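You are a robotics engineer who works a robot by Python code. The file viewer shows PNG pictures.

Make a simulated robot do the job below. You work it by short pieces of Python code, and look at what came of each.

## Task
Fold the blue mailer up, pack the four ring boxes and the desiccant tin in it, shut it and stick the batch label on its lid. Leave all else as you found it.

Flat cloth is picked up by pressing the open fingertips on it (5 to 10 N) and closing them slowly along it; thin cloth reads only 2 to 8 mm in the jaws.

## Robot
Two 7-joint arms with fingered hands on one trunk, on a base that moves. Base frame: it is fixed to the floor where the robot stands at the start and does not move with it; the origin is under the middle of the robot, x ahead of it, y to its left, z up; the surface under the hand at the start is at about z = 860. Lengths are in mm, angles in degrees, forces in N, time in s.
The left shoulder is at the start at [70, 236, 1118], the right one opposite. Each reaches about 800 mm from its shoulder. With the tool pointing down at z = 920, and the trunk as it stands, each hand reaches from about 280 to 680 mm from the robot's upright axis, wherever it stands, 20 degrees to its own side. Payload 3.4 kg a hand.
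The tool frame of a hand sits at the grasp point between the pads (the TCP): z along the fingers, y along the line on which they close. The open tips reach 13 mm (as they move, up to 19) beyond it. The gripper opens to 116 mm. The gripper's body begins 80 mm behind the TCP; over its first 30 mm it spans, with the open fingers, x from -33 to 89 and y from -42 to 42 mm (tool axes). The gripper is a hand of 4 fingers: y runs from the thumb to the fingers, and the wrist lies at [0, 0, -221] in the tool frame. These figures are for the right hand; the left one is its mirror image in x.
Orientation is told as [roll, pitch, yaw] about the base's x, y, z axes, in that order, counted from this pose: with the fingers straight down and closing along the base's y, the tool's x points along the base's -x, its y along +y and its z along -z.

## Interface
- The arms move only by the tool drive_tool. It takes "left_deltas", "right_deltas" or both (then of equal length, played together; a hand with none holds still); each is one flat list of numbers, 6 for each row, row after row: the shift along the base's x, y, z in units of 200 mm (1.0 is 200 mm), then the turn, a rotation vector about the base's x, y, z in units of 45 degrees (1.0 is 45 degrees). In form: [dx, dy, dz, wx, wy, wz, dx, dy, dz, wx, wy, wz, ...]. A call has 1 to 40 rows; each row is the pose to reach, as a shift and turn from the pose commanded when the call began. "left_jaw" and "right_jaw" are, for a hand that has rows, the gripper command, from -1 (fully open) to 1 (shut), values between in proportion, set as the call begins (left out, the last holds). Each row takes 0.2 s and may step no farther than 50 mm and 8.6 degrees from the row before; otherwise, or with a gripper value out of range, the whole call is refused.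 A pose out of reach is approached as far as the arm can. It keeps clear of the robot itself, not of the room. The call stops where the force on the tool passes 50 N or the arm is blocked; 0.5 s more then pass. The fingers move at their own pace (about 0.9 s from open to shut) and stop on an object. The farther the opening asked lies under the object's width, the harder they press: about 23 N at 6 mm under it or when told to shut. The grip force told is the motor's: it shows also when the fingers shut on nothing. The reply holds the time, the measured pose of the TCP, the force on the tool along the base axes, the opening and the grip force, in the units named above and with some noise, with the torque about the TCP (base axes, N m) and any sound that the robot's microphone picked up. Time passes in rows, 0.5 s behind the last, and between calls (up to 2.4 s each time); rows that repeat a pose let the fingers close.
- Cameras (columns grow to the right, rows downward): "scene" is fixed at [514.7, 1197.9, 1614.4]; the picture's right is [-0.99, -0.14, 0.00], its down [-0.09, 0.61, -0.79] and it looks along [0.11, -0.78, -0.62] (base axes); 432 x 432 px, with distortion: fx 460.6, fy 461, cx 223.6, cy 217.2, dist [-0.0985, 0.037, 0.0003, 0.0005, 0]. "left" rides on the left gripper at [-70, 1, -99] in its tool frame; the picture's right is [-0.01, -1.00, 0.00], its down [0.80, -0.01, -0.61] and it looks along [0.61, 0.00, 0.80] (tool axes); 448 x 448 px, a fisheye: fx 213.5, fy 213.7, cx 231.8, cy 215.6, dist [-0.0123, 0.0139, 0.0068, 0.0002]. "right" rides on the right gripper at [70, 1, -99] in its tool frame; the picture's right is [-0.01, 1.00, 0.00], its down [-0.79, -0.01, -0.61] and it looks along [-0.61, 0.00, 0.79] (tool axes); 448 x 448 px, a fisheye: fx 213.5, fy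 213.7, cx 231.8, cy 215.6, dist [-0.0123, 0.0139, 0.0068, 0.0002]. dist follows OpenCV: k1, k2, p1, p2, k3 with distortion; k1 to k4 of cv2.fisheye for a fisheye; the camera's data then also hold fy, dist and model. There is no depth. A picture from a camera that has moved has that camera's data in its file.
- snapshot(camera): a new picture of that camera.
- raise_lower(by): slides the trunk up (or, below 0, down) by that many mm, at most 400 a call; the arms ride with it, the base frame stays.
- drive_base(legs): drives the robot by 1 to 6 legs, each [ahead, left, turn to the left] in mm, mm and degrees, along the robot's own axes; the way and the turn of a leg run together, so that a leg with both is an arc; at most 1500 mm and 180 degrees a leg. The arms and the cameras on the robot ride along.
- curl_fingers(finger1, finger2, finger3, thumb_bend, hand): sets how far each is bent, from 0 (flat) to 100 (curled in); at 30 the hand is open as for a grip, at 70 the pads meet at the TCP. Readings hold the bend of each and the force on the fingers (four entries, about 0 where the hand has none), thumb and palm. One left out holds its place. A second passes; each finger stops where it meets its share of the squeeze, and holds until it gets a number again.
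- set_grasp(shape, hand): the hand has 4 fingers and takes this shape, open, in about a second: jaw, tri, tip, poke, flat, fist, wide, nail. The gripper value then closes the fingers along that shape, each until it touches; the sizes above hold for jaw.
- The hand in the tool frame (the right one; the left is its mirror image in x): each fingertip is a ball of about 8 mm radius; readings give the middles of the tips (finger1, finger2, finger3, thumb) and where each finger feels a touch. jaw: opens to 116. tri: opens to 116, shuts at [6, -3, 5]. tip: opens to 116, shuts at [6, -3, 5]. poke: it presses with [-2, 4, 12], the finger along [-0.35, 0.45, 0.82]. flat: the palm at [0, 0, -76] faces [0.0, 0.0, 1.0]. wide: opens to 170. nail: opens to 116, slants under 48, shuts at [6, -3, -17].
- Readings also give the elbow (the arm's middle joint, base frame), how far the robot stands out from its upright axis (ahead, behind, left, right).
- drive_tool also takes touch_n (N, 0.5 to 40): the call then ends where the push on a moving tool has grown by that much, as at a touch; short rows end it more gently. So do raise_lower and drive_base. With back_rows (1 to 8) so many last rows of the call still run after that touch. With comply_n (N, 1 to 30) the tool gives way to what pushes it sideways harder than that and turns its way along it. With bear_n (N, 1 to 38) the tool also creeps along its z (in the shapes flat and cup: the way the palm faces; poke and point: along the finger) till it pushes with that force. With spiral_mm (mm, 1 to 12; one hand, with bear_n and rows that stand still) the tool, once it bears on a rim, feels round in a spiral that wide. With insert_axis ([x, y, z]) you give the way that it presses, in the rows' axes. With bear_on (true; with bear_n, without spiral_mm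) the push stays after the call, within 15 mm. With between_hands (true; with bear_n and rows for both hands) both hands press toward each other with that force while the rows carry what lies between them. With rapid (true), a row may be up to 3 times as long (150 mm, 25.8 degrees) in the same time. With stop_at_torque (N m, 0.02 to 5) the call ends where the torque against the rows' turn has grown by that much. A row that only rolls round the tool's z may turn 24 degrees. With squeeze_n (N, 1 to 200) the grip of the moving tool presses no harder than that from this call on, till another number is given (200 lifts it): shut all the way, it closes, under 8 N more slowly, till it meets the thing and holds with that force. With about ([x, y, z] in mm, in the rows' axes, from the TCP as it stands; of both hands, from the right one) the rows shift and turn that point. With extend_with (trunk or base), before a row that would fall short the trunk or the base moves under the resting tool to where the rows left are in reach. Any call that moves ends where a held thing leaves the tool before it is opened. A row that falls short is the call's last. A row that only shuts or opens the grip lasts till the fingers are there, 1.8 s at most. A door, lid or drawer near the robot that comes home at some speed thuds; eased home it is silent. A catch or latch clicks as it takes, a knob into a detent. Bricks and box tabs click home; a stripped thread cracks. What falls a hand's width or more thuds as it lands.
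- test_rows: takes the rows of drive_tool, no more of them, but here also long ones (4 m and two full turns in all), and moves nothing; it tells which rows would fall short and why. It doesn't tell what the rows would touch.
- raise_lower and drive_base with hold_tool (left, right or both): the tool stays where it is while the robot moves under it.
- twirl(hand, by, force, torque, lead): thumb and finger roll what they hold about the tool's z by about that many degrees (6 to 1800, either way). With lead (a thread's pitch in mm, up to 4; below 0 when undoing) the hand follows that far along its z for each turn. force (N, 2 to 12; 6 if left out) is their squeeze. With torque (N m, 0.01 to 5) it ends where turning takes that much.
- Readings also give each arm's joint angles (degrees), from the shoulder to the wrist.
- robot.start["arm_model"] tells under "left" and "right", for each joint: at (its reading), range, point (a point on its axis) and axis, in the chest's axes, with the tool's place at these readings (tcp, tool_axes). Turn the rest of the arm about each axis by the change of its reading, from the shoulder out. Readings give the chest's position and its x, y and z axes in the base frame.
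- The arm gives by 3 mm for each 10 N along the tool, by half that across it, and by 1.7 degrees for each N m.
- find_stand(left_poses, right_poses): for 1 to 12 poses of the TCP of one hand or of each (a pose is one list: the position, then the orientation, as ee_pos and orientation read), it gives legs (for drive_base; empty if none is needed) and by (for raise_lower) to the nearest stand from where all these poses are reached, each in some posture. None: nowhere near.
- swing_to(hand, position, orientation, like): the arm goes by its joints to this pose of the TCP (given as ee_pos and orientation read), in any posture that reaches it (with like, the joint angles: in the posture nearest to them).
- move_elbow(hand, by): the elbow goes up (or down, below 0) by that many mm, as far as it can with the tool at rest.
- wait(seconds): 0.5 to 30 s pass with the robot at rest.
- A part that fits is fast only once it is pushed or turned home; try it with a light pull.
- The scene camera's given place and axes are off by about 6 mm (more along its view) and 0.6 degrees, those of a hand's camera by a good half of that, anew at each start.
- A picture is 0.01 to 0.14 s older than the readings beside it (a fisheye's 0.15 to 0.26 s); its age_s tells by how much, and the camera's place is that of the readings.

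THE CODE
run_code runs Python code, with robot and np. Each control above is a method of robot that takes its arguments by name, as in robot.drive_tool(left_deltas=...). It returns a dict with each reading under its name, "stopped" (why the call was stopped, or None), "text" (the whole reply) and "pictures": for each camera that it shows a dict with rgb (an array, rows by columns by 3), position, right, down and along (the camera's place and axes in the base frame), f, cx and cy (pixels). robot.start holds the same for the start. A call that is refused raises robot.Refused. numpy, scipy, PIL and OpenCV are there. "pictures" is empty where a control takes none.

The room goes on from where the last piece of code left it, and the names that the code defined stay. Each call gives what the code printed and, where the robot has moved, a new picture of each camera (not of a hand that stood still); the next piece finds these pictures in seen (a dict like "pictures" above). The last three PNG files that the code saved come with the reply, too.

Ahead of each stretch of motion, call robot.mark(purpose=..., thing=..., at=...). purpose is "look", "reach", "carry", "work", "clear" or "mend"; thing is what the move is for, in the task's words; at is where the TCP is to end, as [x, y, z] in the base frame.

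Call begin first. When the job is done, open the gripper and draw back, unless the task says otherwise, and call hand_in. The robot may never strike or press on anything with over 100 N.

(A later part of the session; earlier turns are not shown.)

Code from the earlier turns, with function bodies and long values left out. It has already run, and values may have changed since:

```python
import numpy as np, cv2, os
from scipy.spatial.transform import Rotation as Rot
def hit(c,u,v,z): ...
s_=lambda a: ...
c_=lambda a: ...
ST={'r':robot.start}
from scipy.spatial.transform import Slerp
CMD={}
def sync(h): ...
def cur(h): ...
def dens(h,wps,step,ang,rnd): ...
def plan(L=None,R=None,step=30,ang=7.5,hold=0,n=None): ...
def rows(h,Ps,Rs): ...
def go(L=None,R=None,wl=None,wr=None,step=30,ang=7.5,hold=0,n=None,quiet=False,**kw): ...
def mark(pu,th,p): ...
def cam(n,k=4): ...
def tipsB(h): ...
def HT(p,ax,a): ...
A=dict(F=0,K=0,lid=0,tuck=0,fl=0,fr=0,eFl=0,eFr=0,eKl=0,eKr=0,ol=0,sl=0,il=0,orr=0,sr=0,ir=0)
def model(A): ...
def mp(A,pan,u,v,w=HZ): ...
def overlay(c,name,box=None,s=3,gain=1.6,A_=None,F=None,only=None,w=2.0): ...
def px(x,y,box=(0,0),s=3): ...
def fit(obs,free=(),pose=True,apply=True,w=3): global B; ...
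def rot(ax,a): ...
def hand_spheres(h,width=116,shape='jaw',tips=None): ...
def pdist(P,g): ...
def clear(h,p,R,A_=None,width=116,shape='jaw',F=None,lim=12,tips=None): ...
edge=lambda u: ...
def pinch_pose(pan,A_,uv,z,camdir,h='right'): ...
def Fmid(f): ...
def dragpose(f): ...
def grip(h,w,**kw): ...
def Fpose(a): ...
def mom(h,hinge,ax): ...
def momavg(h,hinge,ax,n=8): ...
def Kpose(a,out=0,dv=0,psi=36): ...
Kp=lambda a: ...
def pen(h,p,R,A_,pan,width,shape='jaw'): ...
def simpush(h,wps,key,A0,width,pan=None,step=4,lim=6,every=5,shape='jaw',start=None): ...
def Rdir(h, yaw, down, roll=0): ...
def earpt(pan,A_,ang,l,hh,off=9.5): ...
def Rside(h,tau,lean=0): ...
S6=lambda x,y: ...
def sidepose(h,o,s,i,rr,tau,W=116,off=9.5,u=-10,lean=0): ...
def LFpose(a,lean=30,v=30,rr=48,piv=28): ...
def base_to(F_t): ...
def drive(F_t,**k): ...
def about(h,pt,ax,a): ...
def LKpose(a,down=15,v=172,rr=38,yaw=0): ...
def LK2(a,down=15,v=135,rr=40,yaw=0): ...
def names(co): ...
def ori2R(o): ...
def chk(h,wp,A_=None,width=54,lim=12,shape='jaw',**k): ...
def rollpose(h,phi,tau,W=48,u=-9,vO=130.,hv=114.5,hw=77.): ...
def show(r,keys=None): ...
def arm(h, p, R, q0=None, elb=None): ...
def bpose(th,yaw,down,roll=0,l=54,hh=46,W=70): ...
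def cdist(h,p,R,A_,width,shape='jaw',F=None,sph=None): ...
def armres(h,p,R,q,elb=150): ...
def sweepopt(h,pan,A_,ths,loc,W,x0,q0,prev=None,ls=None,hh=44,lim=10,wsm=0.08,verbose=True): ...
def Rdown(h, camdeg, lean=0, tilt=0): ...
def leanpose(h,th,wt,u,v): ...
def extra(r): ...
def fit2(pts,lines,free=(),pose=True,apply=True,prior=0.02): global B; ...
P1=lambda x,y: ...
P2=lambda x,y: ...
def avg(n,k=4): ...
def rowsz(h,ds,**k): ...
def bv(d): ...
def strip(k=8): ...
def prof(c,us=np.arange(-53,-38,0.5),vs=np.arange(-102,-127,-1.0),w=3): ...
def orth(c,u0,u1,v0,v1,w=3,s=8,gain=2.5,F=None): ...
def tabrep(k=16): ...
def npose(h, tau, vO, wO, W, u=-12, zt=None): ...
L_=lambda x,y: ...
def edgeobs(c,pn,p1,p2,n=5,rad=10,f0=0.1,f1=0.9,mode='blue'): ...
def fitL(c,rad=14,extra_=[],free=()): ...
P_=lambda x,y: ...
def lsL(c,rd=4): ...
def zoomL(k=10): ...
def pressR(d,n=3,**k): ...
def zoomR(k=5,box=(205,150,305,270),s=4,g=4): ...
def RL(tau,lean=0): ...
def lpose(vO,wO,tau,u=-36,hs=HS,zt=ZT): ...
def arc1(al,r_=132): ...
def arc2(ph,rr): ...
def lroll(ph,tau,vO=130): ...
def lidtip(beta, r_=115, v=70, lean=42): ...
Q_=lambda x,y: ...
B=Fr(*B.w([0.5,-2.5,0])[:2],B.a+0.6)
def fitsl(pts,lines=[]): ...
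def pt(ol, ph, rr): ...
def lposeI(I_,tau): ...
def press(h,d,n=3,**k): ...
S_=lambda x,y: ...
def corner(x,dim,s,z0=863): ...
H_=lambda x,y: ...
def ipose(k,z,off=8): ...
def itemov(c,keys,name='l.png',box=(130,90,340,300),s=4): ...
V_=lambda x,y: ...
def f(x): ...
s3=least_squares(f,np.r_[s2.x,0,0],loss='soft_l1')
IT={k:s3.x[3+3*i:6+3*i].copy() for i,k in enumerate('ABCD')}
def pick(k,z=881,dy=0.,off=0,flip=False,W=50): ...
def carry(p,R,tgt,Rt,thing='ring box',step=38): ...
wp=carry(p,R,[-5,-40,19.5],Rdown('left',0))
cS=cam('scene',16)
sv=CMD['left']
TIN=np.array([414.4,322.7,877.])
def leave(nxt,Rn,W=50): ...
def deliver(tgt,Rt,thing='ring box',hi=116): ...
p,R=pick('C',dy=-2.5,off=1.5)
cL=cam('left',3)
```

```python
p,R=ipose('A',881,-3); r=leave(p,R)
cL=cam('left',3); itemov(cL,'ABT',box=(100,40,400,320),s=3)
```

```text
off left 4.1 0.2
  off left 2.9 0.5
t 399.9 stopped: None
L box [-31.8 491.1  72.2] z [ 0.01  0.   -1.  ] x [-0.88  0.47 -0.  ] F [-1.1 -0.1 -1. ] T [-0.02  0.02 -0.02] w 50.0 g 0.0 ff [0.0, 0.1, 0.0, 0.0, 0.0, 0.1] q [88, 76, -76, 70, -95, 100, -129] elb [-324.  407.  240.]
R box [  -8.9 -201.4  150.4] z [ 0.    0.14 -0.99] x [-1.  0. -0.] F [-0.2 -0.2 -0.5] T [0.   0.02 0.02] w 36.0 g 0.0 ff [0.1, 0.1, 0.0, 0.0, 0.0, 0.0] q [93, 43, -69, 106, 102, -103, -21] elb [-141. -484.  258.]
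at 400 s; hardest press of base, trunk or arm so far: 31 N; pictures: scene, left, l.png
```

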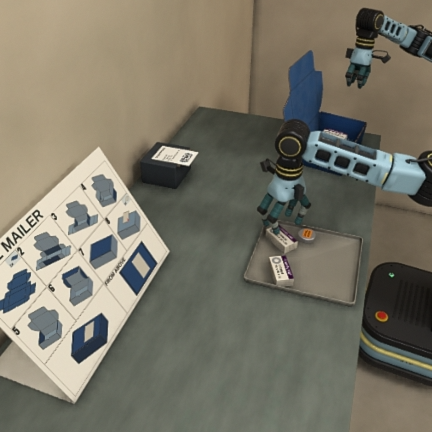

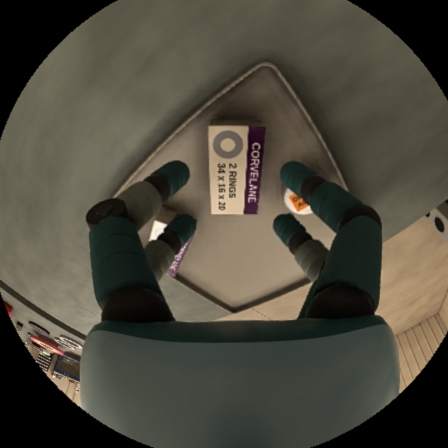

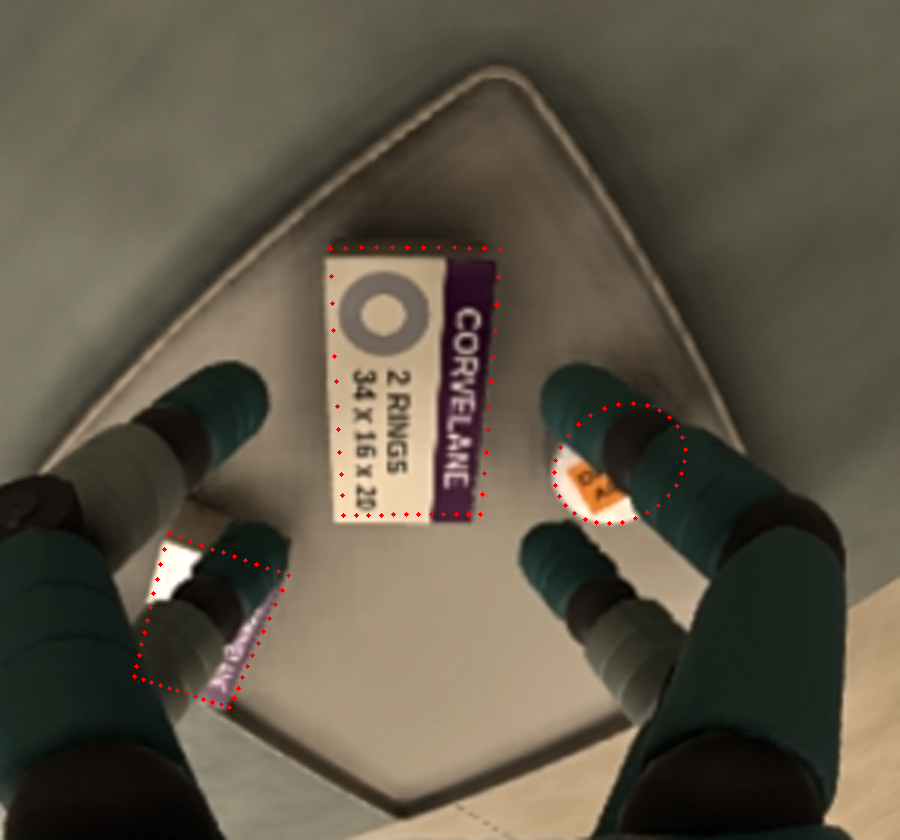

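```python
p,R=pick('A',dy=1.8,off=0.5,W=49)
r=deliver([-4.5,40,19.8],Rdown('left',0))
cL=cam('left',3); overlay(cL,'l.png',None,2,1.8,only=[])
```

```text
t 403.5 stopped: None
L box [-31.4 490.4  22.4] z [-0.01 -0.   -1.  ] x [-0.88  0.48  0.  ] F [0.3 0.2 0.3] T [-0.    0.04  0.04] w 36.3 g 11.8 ff [10.7, 10.4, 11.1, 0.1, 10.4, 0.1] q [82, 77, -78, 70, -93, 93, -129] elb [-324.  405.  230.]
R box [  -8.8 -201.1  150.4] z [ 0.    0.14 -0.99] x [-1.  0.  0.] F [ 0.1  0.5 -0.1] T [-0.   -0.02  0.02] w 36.0 g 0.1 ff [0.1, 0.0, 0.1, 0.0, 0.1, 0.0] q [93, 43, -69, 106, 102, -103, -21] elb [-141. -484.  258.]
  >> left_touch: [[-19.1, 19.8, 4.9], [19.5, 20.5, 4.1], [19.5, -19.9, 3.8], [-19.0, -20.2, 3.3]]
[[ -2.8 502.9  17.3]
 [-35.8 522.4  19. ]
 [-60.5 477.4  18.8]
 [-27.9 459.1  18.3]]
t 409.4 stopped: None
L box [-4.4 38.2 20.4] z [ 0.   -0.01 -1.  ] x [-1.    0.01 -0.  ] F [ 0.1 -1.7  1.1] T [-0.03  0.04 -0.02] w 36.3 g 12.3 ff [10.7, 10.2, 11.7, 0.0, 10.6, 0.0] q [87, 37, -85, 103, -92, 94, -28] elb [-173.  293.  218.]
R box [  -7.3 -202.3  151.1] z [ 0.    0.14 -0.99] x [-1.  0.  0.] F [-0.6 -0.3  0.7] T [-0.02 -0.03 -0.01] w 36.0 g 0.0 ff [0.1, 0.0, 0.0, 0.0, 0.0, 0.0] q [93, 43, -69, 105, 102, -104, -21] elb [-141. -485.  255.]
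  >> left_touch: [[-19.1, 19.5, 4.0], [18.7, 20.2, 4.1], [18.9, -20.1, 4.1], [-19.5, -20.5, 3.9]]
at 409 s; hardest press of base, trunk or arm so far: 31 N; pictures: scene, left, l.png
```

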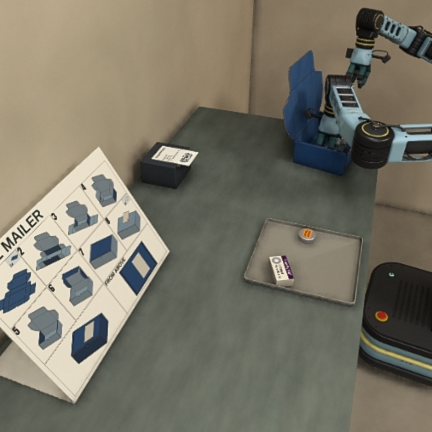

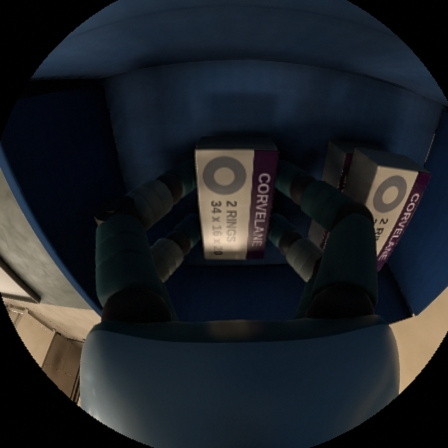

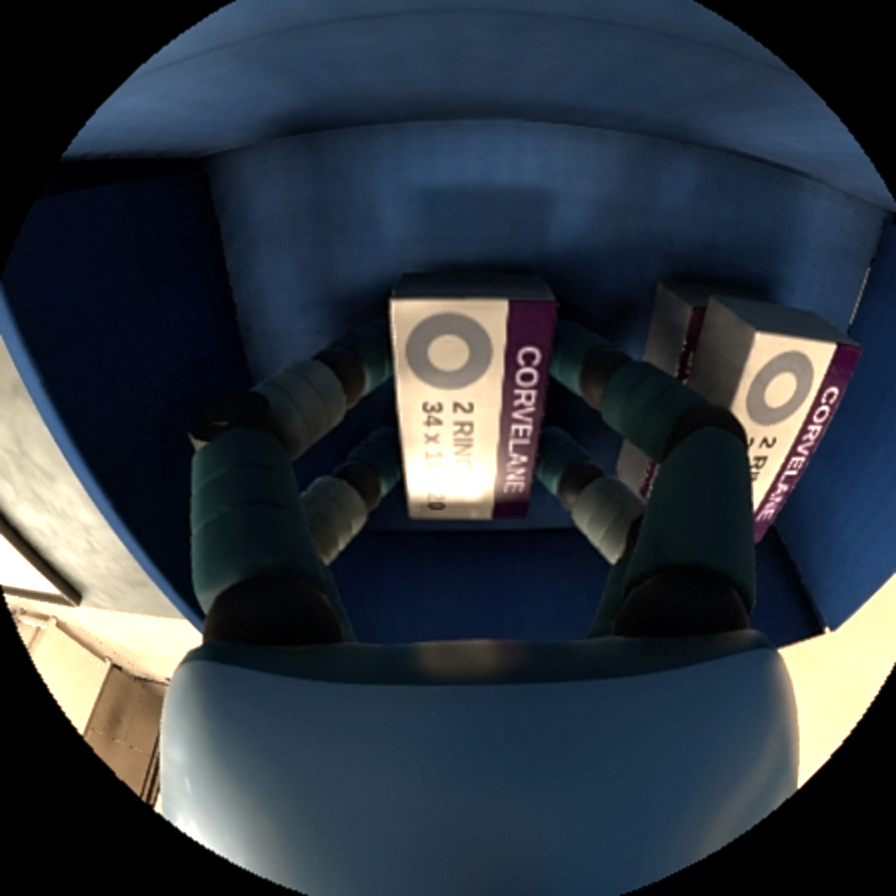

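```python
p,_=ipose('B',881,0); R=Rdown('left',IT['B'][2]+180-B.a); r=leave(p,R,W=48)
cL=cam('left',3); itemov(cL,'BT',box=(100,40,400,320),s=3)
```

```text
t 417.2 stopped: None
L box [-75.8 594.7  70.4] z [-0. -0. -1.] x [ 0.6 -0.8 -0. ] F [-0.3 -1.1  0. ] T [ 0.01  0.01 -0.01] w 48.1 g 0.0 ff [0.1, 0.1, 0.0, 0.0, 0.0, 0.1] q [92, 73, -77, 42, -101, 100, 2] elb [-308.  395.  244.]
R box [  -7.9 -202.2  149.9] z [ 0.    0.14 -0.99] x [-1.  0.  0.] F [-0.2 -0.2  0.9] T [-0.01 -0.03  0.03] w 36.0 g 0.1 ff [0.1, 0.0, 0.0, 0.1, 0.0, 0.0] q [93, 43, -69, 105, 102, -104, -21] elb [-141. -485.  255.]
at 417 s; hardest press of base, trunk or arm so far: 31 N; pictures: scene, left, l.png
```

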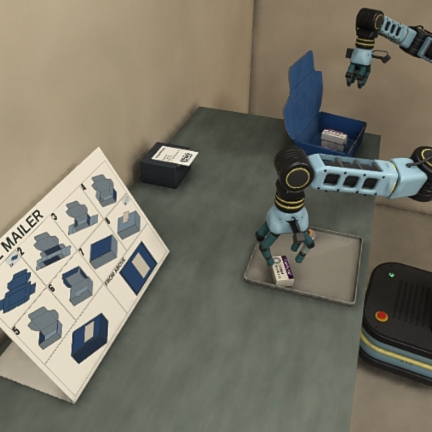

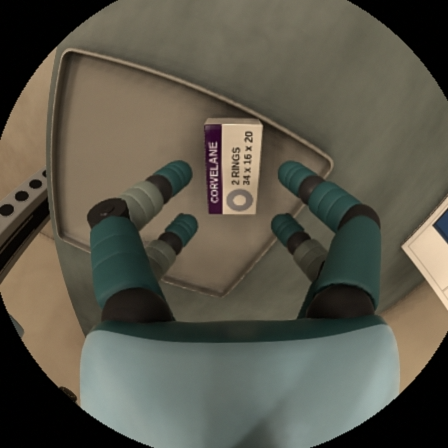

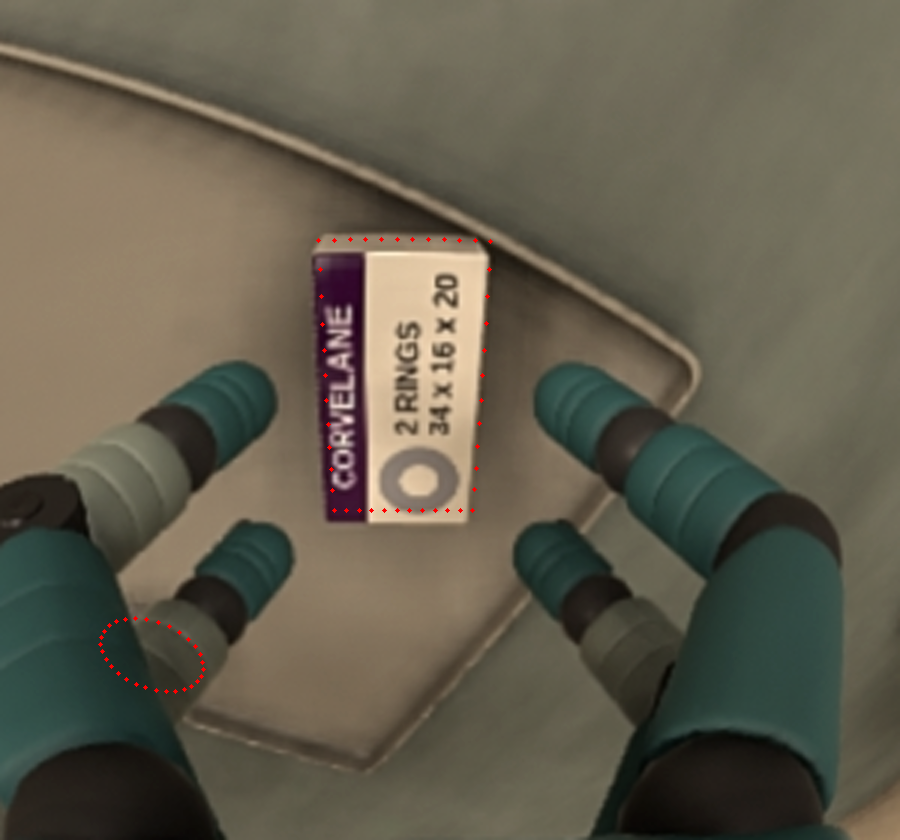

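```python
p,R=pick('B',dy=-1,off=-5.5,flip=True,W=48)
r=deliver([-6,39.5,41.0],Rdown('left',0))
cL=cam('left',3); overlay(cL,'l.png',None,2,1.8,only=[])
```

```text
t 419.8 stopped: None
L box [-72.9 590.2  19.1] z [-0. -0. -1.] x [ 0.6 -0.8  0. ] F [-0.9  0.8  0.6] T [-0.01 -0.01  0.01] w 36.7 g 11.8 ff [10.4, 10.6, 10.6, 0.0, 10.1, 0.0] q [88, 75, -84, 46, -93, 92, 4] elb [-314.  403.  232.]
R box [  -7.9 -202.   150. ] z [ 0.    0.14 -0.99] x [-1.  0.  0.] F [ 0.2  1.  -0.1] T [ 0.01 -0.02 -0.01] w 36.0 g 0.1 ff [0.0, 0.1, 0.0, 0.0, 0.0, 0.0] q [93, 43, -69, 105, 102, -104, -21] elb [-141. -485.  255.]
  >> left_touch: [[-18.2, 19.8, 3.7], [19.2, 21.7, 3.3], [18.9, -19.1, 4.0], [-19.3, -19.8, 4.3]]
[[-104.1  590.8   14.9]
 [ -83.1  559.4   16. ]
 [ -40.9  590.    14.9]
 [ -64.3  620.2   15.3]]
t 425.7 stopped: None
L box [-4.2 38.3 42.2] z [-0. -0. -1.] x [-1.   -0.01  0.  ] F [-1.2  0.5  0.3] T [0.04 0.   0.02] w 36.7 g 12.1 ff [10.4, 10.2, 10.2, 0.0, 9.6, 0.1] q [88, 37, -83, 103, -90, 96, -27] elb [-172.  294.  236.]
R box [  -7.9 -202.4  150. ] z [ 0.    0.14 -0.99] x [-1.  0. -0.] F [-0.9  0.7  0.4] T [ 0.02 -0.    0.01] w 36.0 g 0.0 ff [0.0, 0.0, 0.0, 0.0, 0.0, 0.0] q [93, 43, -69, 106, 101, -103, -21] elb [-142. -484.  259.]
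  >> left_touch: [[-18.7, 20.6, 4.0], [18.7, 19.7, 3.9], [19.8, -20.1, 4.4], [-18.9, -19.7, 3.8]]
at 426 s; hardest press of base, trunk or arm so far: 31 N; pictures: scene, left, l.png
```

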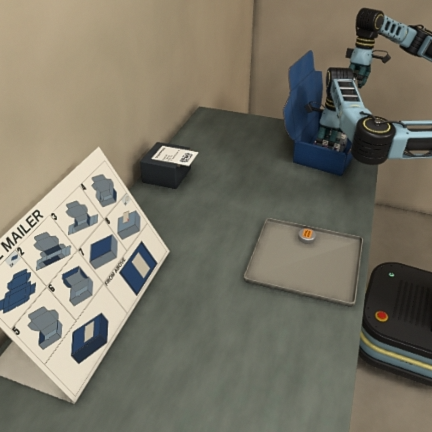

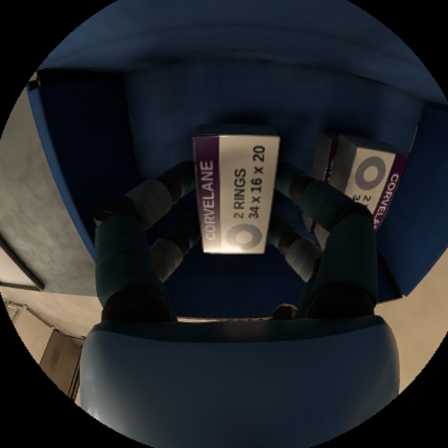

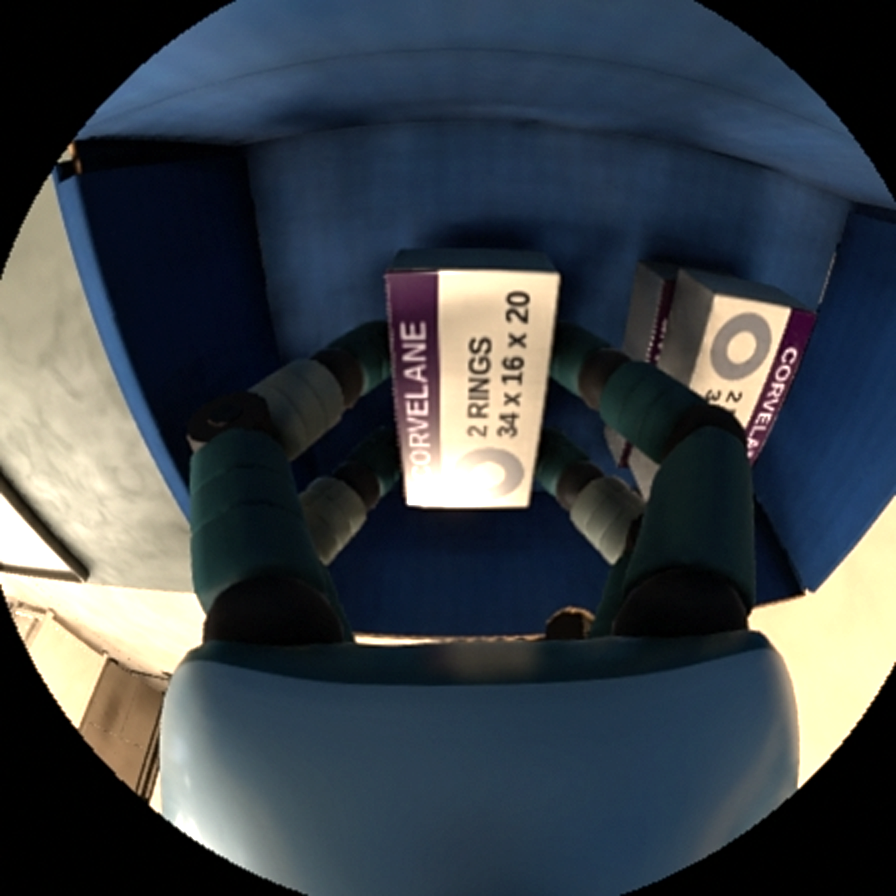

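```python
p=B.b([TIN[0],TIN[1],877.5]); R=Rdown('left',80.2-B.a)
_m=mark
def mark(pu,th,p_): _m(pu,'desiccant tin' if (pu=='reach' and th=='ring box') else th,p_)
r=leave(p,R,W=52); mark=_m
cL=cam('left',3); itemov(cL,'T',box=(100,40,400,320),s=3)
```

```text
off left 3.2 0.1
  off left 2.6 0.6
t 432.4 stopped: None
L box [-86.2 450.4  67.2] z [-0.01  0.   -1.  ] x [ 0.17 -0.98 -0.  ] F [-0.1 -0.9 -0.8] T [-0.03 -0.02 -0.01] w 52.0 g 0.1 ff [0.0, 0.0, 0.1, 0.0, 0.0, 0.0] q [84, 90, -75, 92, -90, 100, 9] elb [-384.  415.  239.]
R box [  -8.7 -200.9  150.5] z [ 0.    0.14 -0.99] x [-1.  0.  0.] F [ 0.2  0.4 -0.2] T [0.02 0.01 0.02] w 36.0 g 0.0 ff [0.0, 0.0, 0.1, 0.1, 0.0, 0.1] q [93, 43, -69, 106, 101, -103, -21] elb [-142. -484.  259.]
at 432 s; hardest press of base, trunk or arm so far: 31 N; pictures: scene, left, l.png
```

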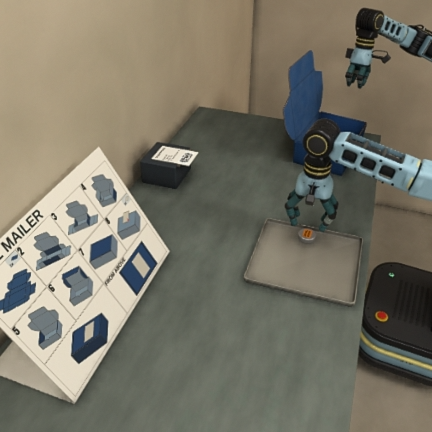

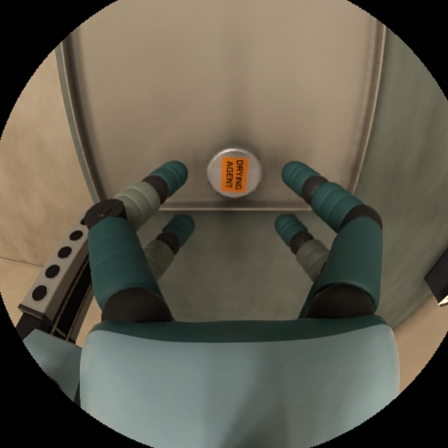

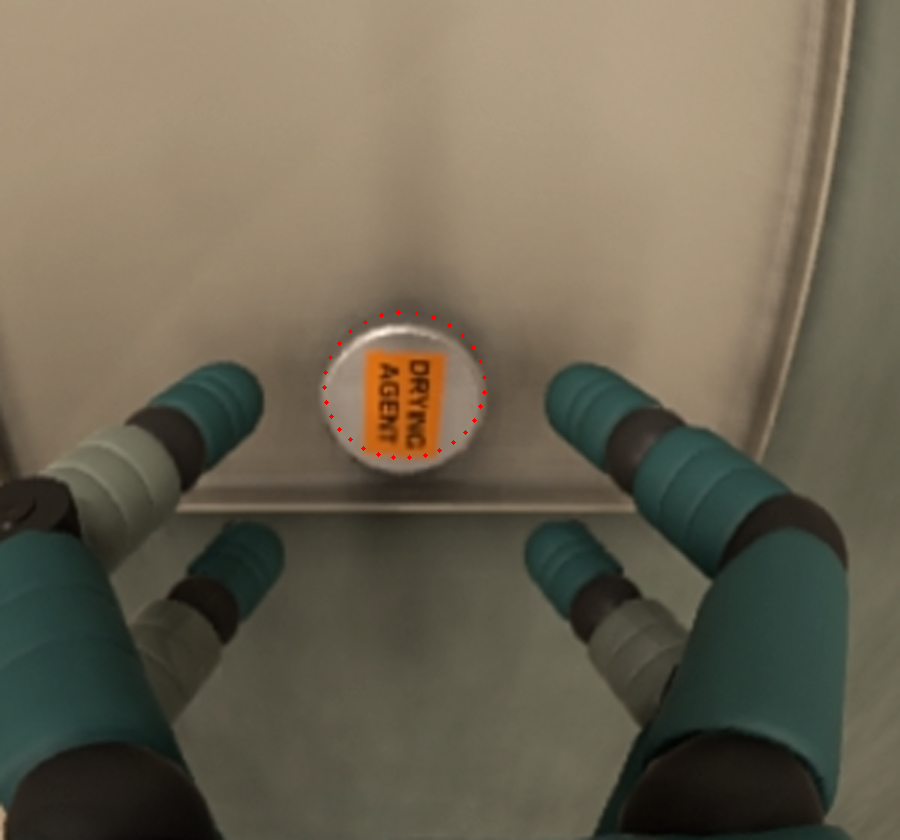

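```python
V_=lambda x,y: px(x,y,(100,40),3)
t_=hit(cL,*V_(404,399),877.5); rim=hit(cL,*V_(404,509),875); dcam=np.array([c_(80.2),s_(80.2),0]); print(t_,rim,(t_-rim)@dcam)
g_=t_+dcam*max(0,31.5-(t_-rim)@dcam); p=B.b([g_[0],g_[1],877.7])
mark('reach','desiccant tin',p)
r=go(L=[(p+[0,0,20],R),(p,R)],step=11)
if not r['stopped'] and np.linalg.norm(r['left_contact_force'])<6:
    r=grip('left',0,squeeze_n=10); show(r); print(tipsB('left'),r['left_fingertips'])
cL=cam('left',3); overlay(cL,'l.png',(130,100,340,300),4,1.3,only=[])
```

```text
[413.81712197 320.09607416 877.5       ] [407.58911789 283.63613978 875.        ] 36.98797276773026
t 434.3 stopped: None
L box [-85.2 444.5  18.3] z [ 0. -0. -1.] x [ 0.19 -0.98  0.  ] F [-0.5 -0.5  0.3] T [-0.   -0.02  0.01] w 52.0 g 0.0 ff [0.2, 0.0, 0.0, 0.1, 0.0, 0.0] q [79, 91, -79, 94, -90, 90, 11] elb [-390.  415.  237.]
R box [  -8.7 -200.6  150.6] z [ 0.    0.14 -0.99] x [-1.  0.  0.] F [ 0.5 -0.7  0.2] T [-0.01 -0.03  0.02] w 36.0 g 0.1 ff [0.1, 0.0, 0.0, 0.0, 0.0, 0.0] q [93, 43, -69, 106, 101, -103, -21] elb [-142. -484.  259.]
t 436.0 stopped: None
L box [-84.6 444.   18. ] z [ 0. -0. -1.] x [ 0.19 -0.98  0.  ] F [ 0.6 -0.7 -0.1] T [ 0.02 -0.02  0.01] w 27.4 g 7.3 ff [7.6, 5.1, 7.5, 0.0, 5.5, 0.0] q [79, 91, -79, 95, -90, 90, 11] elb [-390.  415.  237.]
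R box [  -8.7 -200.5  150.6] z [ 0.    0.14 -0.99] x [-1.  0.  0.] F [-0.3  0.2  0. ] T [ 0.   -0.01 -0.01] w 36.0 g 0.1 ff [0.0, 0.0, 0.0, 0.1, 0.0, 0.0] q [93, 43, -69, 106, 101, -103, -21] elb [-142. -484.  259.]
  >> left_touch: [[-14.9, 15.5, 3.5], [14.9, 15.5, 4.4], [14.7, -15.9, 4.1], [-14.8, -15.5, 3.5]]
[[-108.3  459.4   14.1]
 [ -99.9  422.    13.4]
 [ -61.8  428.9   13.5]
 [ -68.2  465.8   13.4]] [[-19.5, 20.5, 3.8], [18.8, 19.2, 4.6], [19.1, -19.6, 4.6], [-18.4, -20.1, 4.6]]
at 436 s; hardest press of base, trunk or arm so far: 31 N; pictures: scene, left, l.png
```

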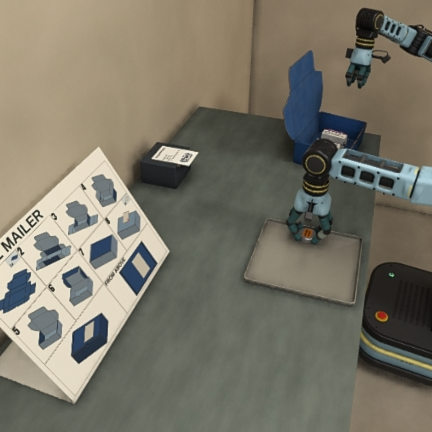

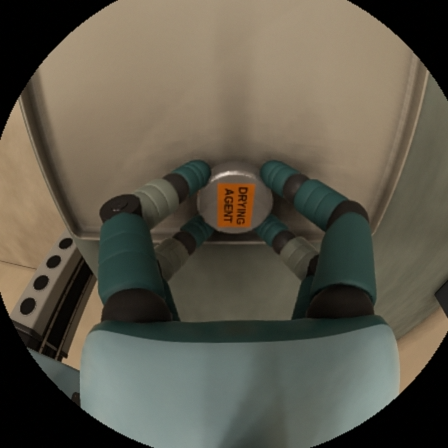

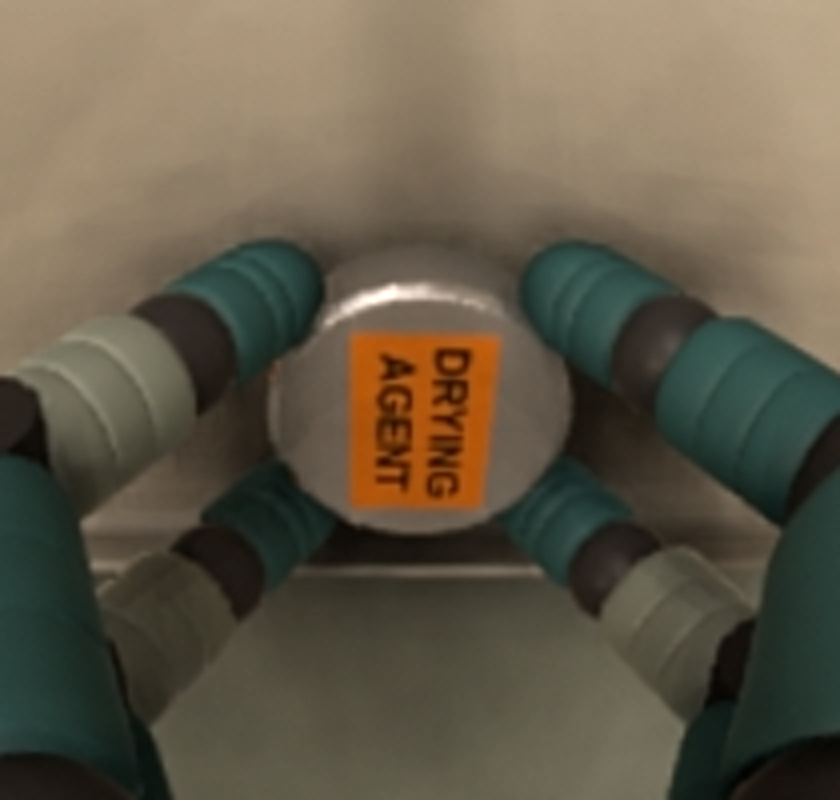

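```python
r=deliver([-3,39.5,58.0],Rdown('left',90),thing='desiccant tin',hi=118)
cL=cam('left',3); overlay(cL,'l.png',None,2,1.6,only=[])
```

```text
t 440.7 stopped: None
L box [-1.6 35.7 62. ] z [ 0.01  0.   -1.  ] x [ 0.01 -1.    0.  ] F [0.7 0.1 5.2] T [-0.02 -0.05  0.03] w 25.8 g 9.9 ff [13.7, 4.8, 14.1, 0.0, 3.7, 0.0] q [89, 36, -81, 102, -90, 98, 63] elb [-167.  292.  238.]
R box [  -7.9 -203.1  150.1] z [ 0.    0.14 -0.99] x [-1.  0. -0.] F [ 0.5  0.8 -0.5] T [-0.02 -0.02 -0.02] w 36.0 g 0.1 ff [0.0, 0.0, 0.0, 0.0, 0.1, 0.0] q [92, 43, -70, 106, 101, -103, -21] elb [-143. -483.  258.]
  >> left_touch: [[-16.5, 15.8, 4.2], [15.6, 14.2, 5.7], [14.8, -16.2, 4.7], [-15.9, -15.7, 2.6]]
at 441 s; hardest press of base, trunk or arm so far: 31 N; pictures: scene, left, l.png
```

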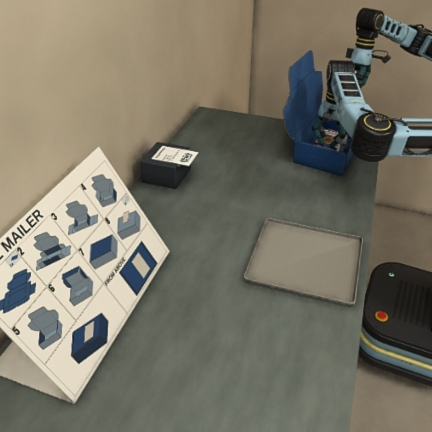

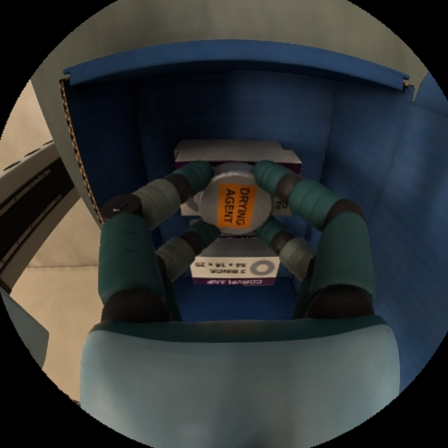

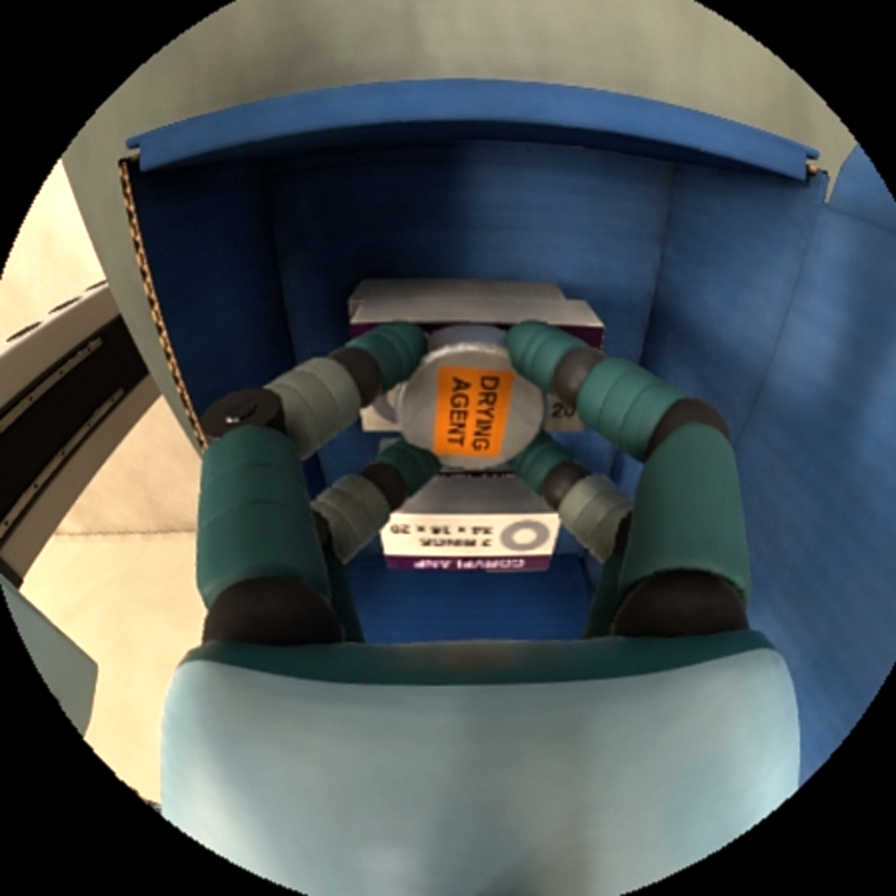

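```python
def Alid(beta,tuck=0,fl=0,K=None):
    K=A['K'] if K is None else K
    return dict(A,K=K,lid=180-beta-K,tuck=tuck,fl=fl,fr=fl)
def flappose(h,a,lean,camout=True,s0=106,d0=36):
    sg=1 if h=='left' else -1
    z=np.array([-c_(lean),-sg*s_(lean),0]); cd=np.array([-s_(lean),sg*c_(lean),0])*(1 if camout else -1)
    return pinch_pose('fl' if h=='left' else 'fr',a,(150.5+s0,sg*(110+d0)),z,cd,h)
def tuckside(h,a,camout=True,yaw=0,v0=90):
    sg=1 if h=='left' else -1
    z=np.array([-s_(yaw),-sg*c_(yaw),0]); cd=np.array([c_(yaw),-sg*s_(yaw),0])*(1 if camout else -1)
    return pinch_pose('tuck',a,(302.5+36,sg*v0),z,cd,h)
def run(h,poses,q=None,W=3,show_=True):
    for nm,(p,R),a in poses:
        q,e,el=arm(h,p,R,q)
        if show_: print(' ',nm,p.round(),q.round().astype(int),round(e,1),el.round(),[c for c in clear(h,p,R,a,W,lim=4) if not c[1].startswith(('tip','mid'))])
    return q
for h in ('left','right'):
  for co in (True,False):
    for yaw in (0,):
        print(h,'tuck camout',co,yaw); run(h,[(f_,tuckside(h,Alid(102,f_),co,yaw),Alid(102,f_)) for f_ in (0,40,80)])
for h,co in (('left',True),('left',False),('right',True)):
    print(h,'flap camout',co)
    seq=[(102,0),(100,45),(95,95),(75,95),(55,93),(38,92)]
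    run(h,[((b_,f_),flappose(h,Alid(b_,38,f_),30,co),Alid(b_,38,f_)) for b_,f_ in seq])
```

```text
left tuck camout True 0
  0 [124.  95. 258.] [  70   29  -30   47  -48   94 -149] 0.0 [-168.  275.  180.] []
  40 [100.  95. 255.] [  58    8   18   64  -90  111 -172] 10.1 [-158.  199.  123.] []
  80 [ 83.  95. 236.] [  47    6   19   95  -90  108 -172] 111.6 [-187.  191.   74.] []
left tuck camout False 0
  0 [124.  95. 258.] [ 87  40 -80  47  -8  87  17] 0.0 [-180.  305.  236.] []
  40 [100.  95. 255.] [ 85  47 -77  60  -9  82 -22] 0.0 [-204.  332.  228.] []
  80 [ 83.  95. 236.] [ 81  51 -75  67  -9  79 -63] 0.0 [-220.  346.  217.] []
right tuck camout True 0
  0 [124. -95. 258.] [ 63  30 -40  74 132 -63  39] 0.0 [-134. -437.  149.] []
  40 [100. -95. 255.] [ 61  35 -43  83 135 -58   0] 0.0 [-146. -460.  146.] []
  80 [ 83. -95. 236.] [ 59  39 -46  88 139 -54 -42] 0.0 [-158. -477.  142.] []
right tuck camout False 0
  0 [124. -95. 258.] [  62   28  -37   74  129  -64 -139] 0.0 [-134. -432.  143.] []
  40 [100. -95. 255.] [  53   24  -25   83  117  -68 -172] 0.1 [-146. -420.  108.] []
  80 [ 83. -95. 236.] [  45   29  -23  110   90  -57 -172] 77.5 [-174. -445.   85.] []
left flap camout True
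  (102, 0) [108. 148. 182.] [ 108   22 -112   27  -37  108   10] 0.1 [-151.  232.  314.] []
  (100, 45) [ 77. 137. 187.] [113  51 -96  85 -65  82  79] 0.0 [-232.  345.  314.] []
  (95, 95) [ 56. 107. 187.] [ 122   47 -101  106  -88   83  150] 0.0 [-230.  329.  347.] []
  (75, 95) [ 19. 107. 171.] [  78   56  -59  134 -124   95  160] 0.0 [-241.  363.  221.] []
  (55, 93) [-10. 108. 142.] [  65   58  -62  144 -152   92  165] 36.2 [-258.  368.  183.] []
  (38, 92) [-26. 109. 112.] [  73   62  -80  144 -164   83  172] 81.0 [-267.  377.  201.] []
left flap camout False
  (102, 0) [108. 148. 182.] [ 105   23  -99   27  -48  109 -167] 0.2 [-150.  235.  306.] []
  (100, 45) [ 77. 137. 187.] [ 113   51  -95   85  -65   82 -101] 0.0 [-232.  345.  313.] []
  (95, 95) [ 56. 107. 187.] [ 121   47 -101  106  -88   84  -30] 0.0 [-229.  329.  344.] []
  (75, 95) [ 19. 107. 171.] [ 115   61  -97  134 -114   80  -12] 0.0 [-267.  372.  305.] []
  (55, 93) [-10. 108. 142.] [ 125   58 -120  144 -141   76    9] 36.2 [-267.  365.  325.] []
  (38, 92) [-26. 109. 112.] [ 124   17 -147  144 -164  106   59] 48.9 [-169.  218.  369.] []
right flap camout True
  (102, 0) [ 108. -148.  182.] [ 100   24  -82   55  122  -95 -137] 0.0 [-110. -402.  290.] []
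  (100, 45) [  77. -137.  187.] [109  36 -88  91 106 -79 -73] 0.0 [-138. -457.  317.] []
  (95, 95) [  56. -107.  187.] [ 124   19 -102   94   97  -84   -9] 0.0 [-142. -383.  384.] []
  (75, 95) [  19. -107.  171.] [ 127   22 -105  119   75  -83   16] 0.0 [-150. -395.  392.] []
  (55, 93) [ -10. -108.  142.] [ 132   11 -116  134   55  -89   44] 0.0 [-157. -345.  412.] []
  (38, 92) [ -26. -109.  112.] [ 130  -10 -128  134   46 -103   67] 0.0 [-161. -249.  398.] []
at 441 s; hardest press of base, trunk or arm so far: 31 N; pictures: none, as the robot has not moved
```

```python
def withtrunk(dz,fn):
    r0=ST['r']; r1=dict(r0); r1['chest position']=list(np.array(r0['chest position'])+[0,0,dz]); ST['r']=r1
    try: return fn()
    finally: ST['r']=r0
seq=[(102,0),(99,45),(92,95),(72,95),(55,93),(38,92)]
for dz in (150,250):
  for lean in (15,30):
    for h,co in (('left',True),('left',False),('right',True)):
        print('dz',dz,'lean',lean,h,co)
        withtrunk(dz,lambda: run(h,[((b_,f_),flappose(h,Alid(b_,38 if lean>20 else 0,f_),lean,co),Alid(b_,38 if lean>20 else 0,f_)) for b_,f_ in seq]))
```

```text
dz 150 lean 15 left True
  (102, 0) [108. 147. 183.] [  96   26 -106   45  -59   93   15] 0.0 [-148.  250.  412.] []
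  (99, 45) [ 76. 136. 188.] [ 97  45 -97  83 -77  81  79] 0.0 [-197.  324.  412.] []
  (92, 95) [ 52. 107. 186.] [ 98  46 -98 103 -96  80 150] 0.0 [-201.  328.  417.] []
  (72, 95) [ 15. 107. 168.] [  46   52  -52  130 -139   91  153] 0.0 [-265.  349.  275.] []
  (55, 93) [ -9. 108. 144.] [  54   66  -79  141 -164   75  172] 3.2 [-299.  384.  315.] []
  (38, 92) [-25. 109. 113.] [  59   71  -85  141 -164   67  172] 69.6 [-312.  393.  332.] []
dz 150 lean 15 left False
  (102, 0) [108. 147. 183.] [  92   27  -94   45  -69   96 -163] 0.1 [-149.  253.  396.] [('tuck', 'cam', -3.0)]
  (99, 45) [ 76. 136. 188.] [  96   45  -97   83  -77   81 -101] 0.0 [-197.  324.  412.] [('tuck', 'cam', -1.8)]
  (92, 95) [ 52. 107. 186.] [ 99  46 -99 103 -96  80 -30] 0.0 [-201.  328.  419.] [('tuck', 'cam', 1.6)]
  (72, 95) [ 15. 107. 168.] [  90   59  -98  130 -127   74  -11] 0.0 [-248.  369.  388.] [('tuck', 'cam', 1.6)]
  (55, 93) [ -9. 108. 144.] [  83   65 -108  141 -164   72    4] 0.1 [-275.  383.  364.] [('tuck', 'cam', 1.4)]
  (38, 92) [-25. 109. 113.] [ 109   23 -147  138 -164   91   52] 45.1 [-154.  248.  453.] [('tuck', 'cam', 1.4)]
dz 150 lean 15 right True
  (102, 0) [ 108. -147.  183.] [  90   19  -91   55  110  -89 -139] 0.0 [ -99. -376.  392.] []
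  (99, 45) [  76. -136.  188.] [ 95  28 -94  84  98 -79 -76] 0.0 [-112. -422.  410.] []
  (92, 95) [  52. -107.  186.] [ 101   20 -101   93   87  -80   -8] 0.0 [-105. -385.  437.] []
  (72, 95) [  15. -107.  168.] [ 100   23 -106  116   60  -82   17] 0.0 [-106. -397.  428.] []
  (55, 93) [  -9. -108.  144.] [  97   17 -116  126   37  -91   35] 0.0 [ -99. -371.  412.] []
  (38, 92) [ -25. -109.  113.] [  58   22 -106  123  -14 -107   15] 0.1 [-146. -396.  245.] []
dz 150 lean 30 left True
  (102, 0) [108. 148. 182.] [  92   30 -102   41  -49   92    9] 0.0 [-156.  267.  395.] []
  (99, 45) [ 75. 137. 187.] [ 85  57 -84  95 -82  70  79] 0.0 [-239.  362.  379.] []
  (92, 95) [ 51. 107. 186.] [  72   51  -72  118 -124   87  154] 0.0 [-225.  345.  339.] []
  (72, 95) [ 14. 107. 167.] [  33   54  -50  137 -161   84  157] 0.1 [-299.  355.  253.] []
  (55, 93) [-10. 108. 142.] [  59   69  -81  142 -164   71  172] 51.0 [-305.  390.  329.] []
  (38, 92) [-26. 109. 112.] [ -41  -15   -4  131 -143   12   40] 0.1 [-544.   56.  172.] []
dz 150 lean 30 left False
  (102, 0) [108. 148. 182.] [  84   30  -79   41  -68   98 -167] 0.1 [-157.  268.  369.] []
  (99, 45) [ 75. 137. 187.] [  85   57  -83   95  -82   70 -101] 0.0 [-239.  362.  378.] []
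  (92, 95) [ 51. 107. 186.] [  95   52  -97  118 -115   75  -19] 0.0 [-222.  349.  404.] []
  (72, 95) [ 14. 107. 167.] [  90   61 -107  137 -152   73    2] 0.1 [-257.  374.  382.] []
  (55, 93) [-10. 108. 142.] [ 116   30 -147  140 -164   83   46] 31.1 [-178.  277.  478.] []
  (38, 92) [-26. 109. 112.] [ 100   11 -147  131 -164  110   62] 65.7 [-130.  192.  414.] []
dz 150 lean 30 right True
  (102, 0) [ 108. -148.  182.] [  80   27  -75   62  108  -85 -140] 0.0 [-112. -417.  351.] []
  (99, 45) [  75. -137.  187.] [ 85  40 -84 100  85 -69 -70] 0.0 [-135. -472.  372.] []
  (92, 95) [  51. -107.  186.] [ 101   22 -103  106   69  -81    5] 0.0 [-106. -392.  435.] []
  (72, 95) [  14. -107.  167.] [ 101   18 -113  122   44  -88   31] 0.0 [-102. -375.  431.] []
  (55, 93) [ -10. -108.  142.] [  98    6 -127  125   26 -101   49] 0.0 [ -97. -323.  414.] []
  (38, 92) [ -26. -109.  112.] [  92  -11 -143  115   20 -115   64] 0.1 [-110. -247.  376.] []
dz 250 lean 15 left True
  (102, 0) [108. 147. 183.] [ 83  23 -98  38 -68  87  11] 0.0 [-144.  236.  453.] []
  (99, 45) [ 76. 136. 188.] [ 80  44 -91  80 -88  74  78] 0.0 [-195.  320.  453.] []
  (92, 95) [ 52. 107. 186.] [  66   44  -76  101 -118   83  147] 0.0 [-210.  321.  409.] []
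  (72, 95) [ 15. 107. 168.] [  32   50  -54  123 -154   79  152] 0.0 [-294.  340.  335.] []
  (55, 93) [ -9. 108. 144.] [  53   61  -87  128 -164   64  172] 33.7 [-288.  373.  398.] []
  (38, 92) [-25. 109. 113.] [ -35  -19    1  120 -158   20   52] 0.1 [-521.   44.  263.] []
dz 250 lean 15 left False
  (102, 0) [108. 147. 183.] [  78   23  -85   38  -80   90 -168] 0.1 [-147.  236.  439.] [('tuck', 'cam', -3.0)]
  (99, 45) [ 76. 136. 188.] [  80   44  -91   80  -88   74 -102] 0.0 [-195.  320.  453.] [('tuck', 'cam', -1.8)]
  (92, 95) [ 52. 107. 186.] [  82   45  -96  101 -109   73  -29] 0.0 [-198.  324.  459.] [('tuck', 'cam', 1.6)]
  (72, 95) [ 15. 107. 168.] [  77   56 -103  123 -144   66   -5] 0.0 [-240.  359.  445.] [('tuck', 'cam', 1.6)]
  (55, 93) [ -9. 108. 144.] [ 105   33 -147  128 -164   66   40] 22.2 [-173.  291.  527.] [('tuck', 'cam', 1.4)]
  (38, 92) [-25. 109. 113.] [  91   15 -147  120 -164   92   55] 64.6 [-134.  210.  472.] [('tuck', 'cam', 1.4)]
dz 250 lean 15 right True
  (102, 0) [ 108. -147.  183.] [  78   16  -86   50  100  -83 -143] 0.0 [-104. -365.  434.] []
  (99, 45) [  76. -136.  188.] [ 79  27 -90  82  85 -74 -77] 0.0 [-114. -417.  442.] []
  (92, 95) [  52. -107.  186.] [ 84  20 -98  91  71 -78  -7] 0.0 [-102. -383.  458.] []
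  (72, 95) [  15. -107.  168.] [  77   23 -103  110   39  -83   15] 0.0 [-112. -398.  426.] []
  (55, 93) [  -9. -108.  144.] [ 52  24 -96 115   0 -94  10] 0.0 [-163. -407.  326.] []
  (38, 92) [ -25. -109.  113.] [ 14  22 -76 106 -48 -80  -1] 0.0 [-294. -402.  236.] []
dz 250 lean 30 left True
  (102, 0) [108. 148. 182.] [ 79  24 -95  29 -56  88   1] 0.0 [-148.  239.  439.] []
  (99, 45) [ 75. 137. 187.] [ 69  54 -79  91 -91  62  76] 0.0 [-240.  355.  429.] []
  (92, 95) [ 51. 107. 186.] [  47   46  -61  113 -142   82  150] 0.0 [-249.  329.  361.] []
  (72, 95) [ 14. 107. 167.] [  52   58  -83  127 -164   69  172] 17.3 [-278.  365.  391.] []
  (55, 93) [-10. 108. 142.] [  56   63  -89  128 -164   61  172] 82.5 [-290.  378.  408.] []
  (38, 92) [-26. 109. 112.] [ -30   17  -19  109 -102  -22   22] 0.0 [-513.  203.  249.] []
dz 250 lean 30 left False
  (102, 0) [108. 148. 182.] [  67   26  -57   38  -90   95 -172] 6.1 [-163.  250.  405.] []
  (99, 45) [ 75. 137. 187.] [  65   54  -75   91  -93   64 -104] 0.0 [-242.  354.  421.] []
  (92, 95) [ 51. 107. 186.] [  82   50 -101  113 -130   68  -15] 0.0 [-217.  342.  457.] []
  (72, 95) [ 14. 107. 167.] [ 108   36 -147  127 -164   62   39] 3.9 [-182.  300.  540.] []
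  (55, 93) [-10. 108. 142.] [  98   19 -147  124 -164   87   53] 51.6 [-139.  227.  503.] []
  (38, 92) [-26. 109. 112.] [  83    7 -147  111 -164  107   63] 86.7 [-132.  171.  433.] []
dz 250 lean 30 right True
  (102, 0) [ 108. -148.  182.] [  67   23  -69   56   98  -81 -148] 0.0 [-121. -400.  397.] []
  (99, 45) [  75. -137.  187.] [ 67  38 -79  96  71 -64 -73] 0.0 [-146. -465.  404.] []
  (92, 95) [  51. -107.  186.] [  81   22 -100  102   51  -80    5] 0.0 [-106. -390.  445.] []
  (72, 95) [  14. -107.  167.] [  70   21 -105  113   17  -92   20] 0.0 [-121. -391.  391.] []
  (55, 93) [ -10. -108.  142.] [ 24  22 -80 110 -37 -87  -2] 0.1 [-255. -403.  251.] []
  (38, 92) [ -26. -109.  112.] [  2  16 -68  95 -77 -71   9] 0.0 [-347. -381.  221.] []
at 441 s; hardest press of base, trunk or arm so far: 31 N; pictures: none, as the robot has not moved
```

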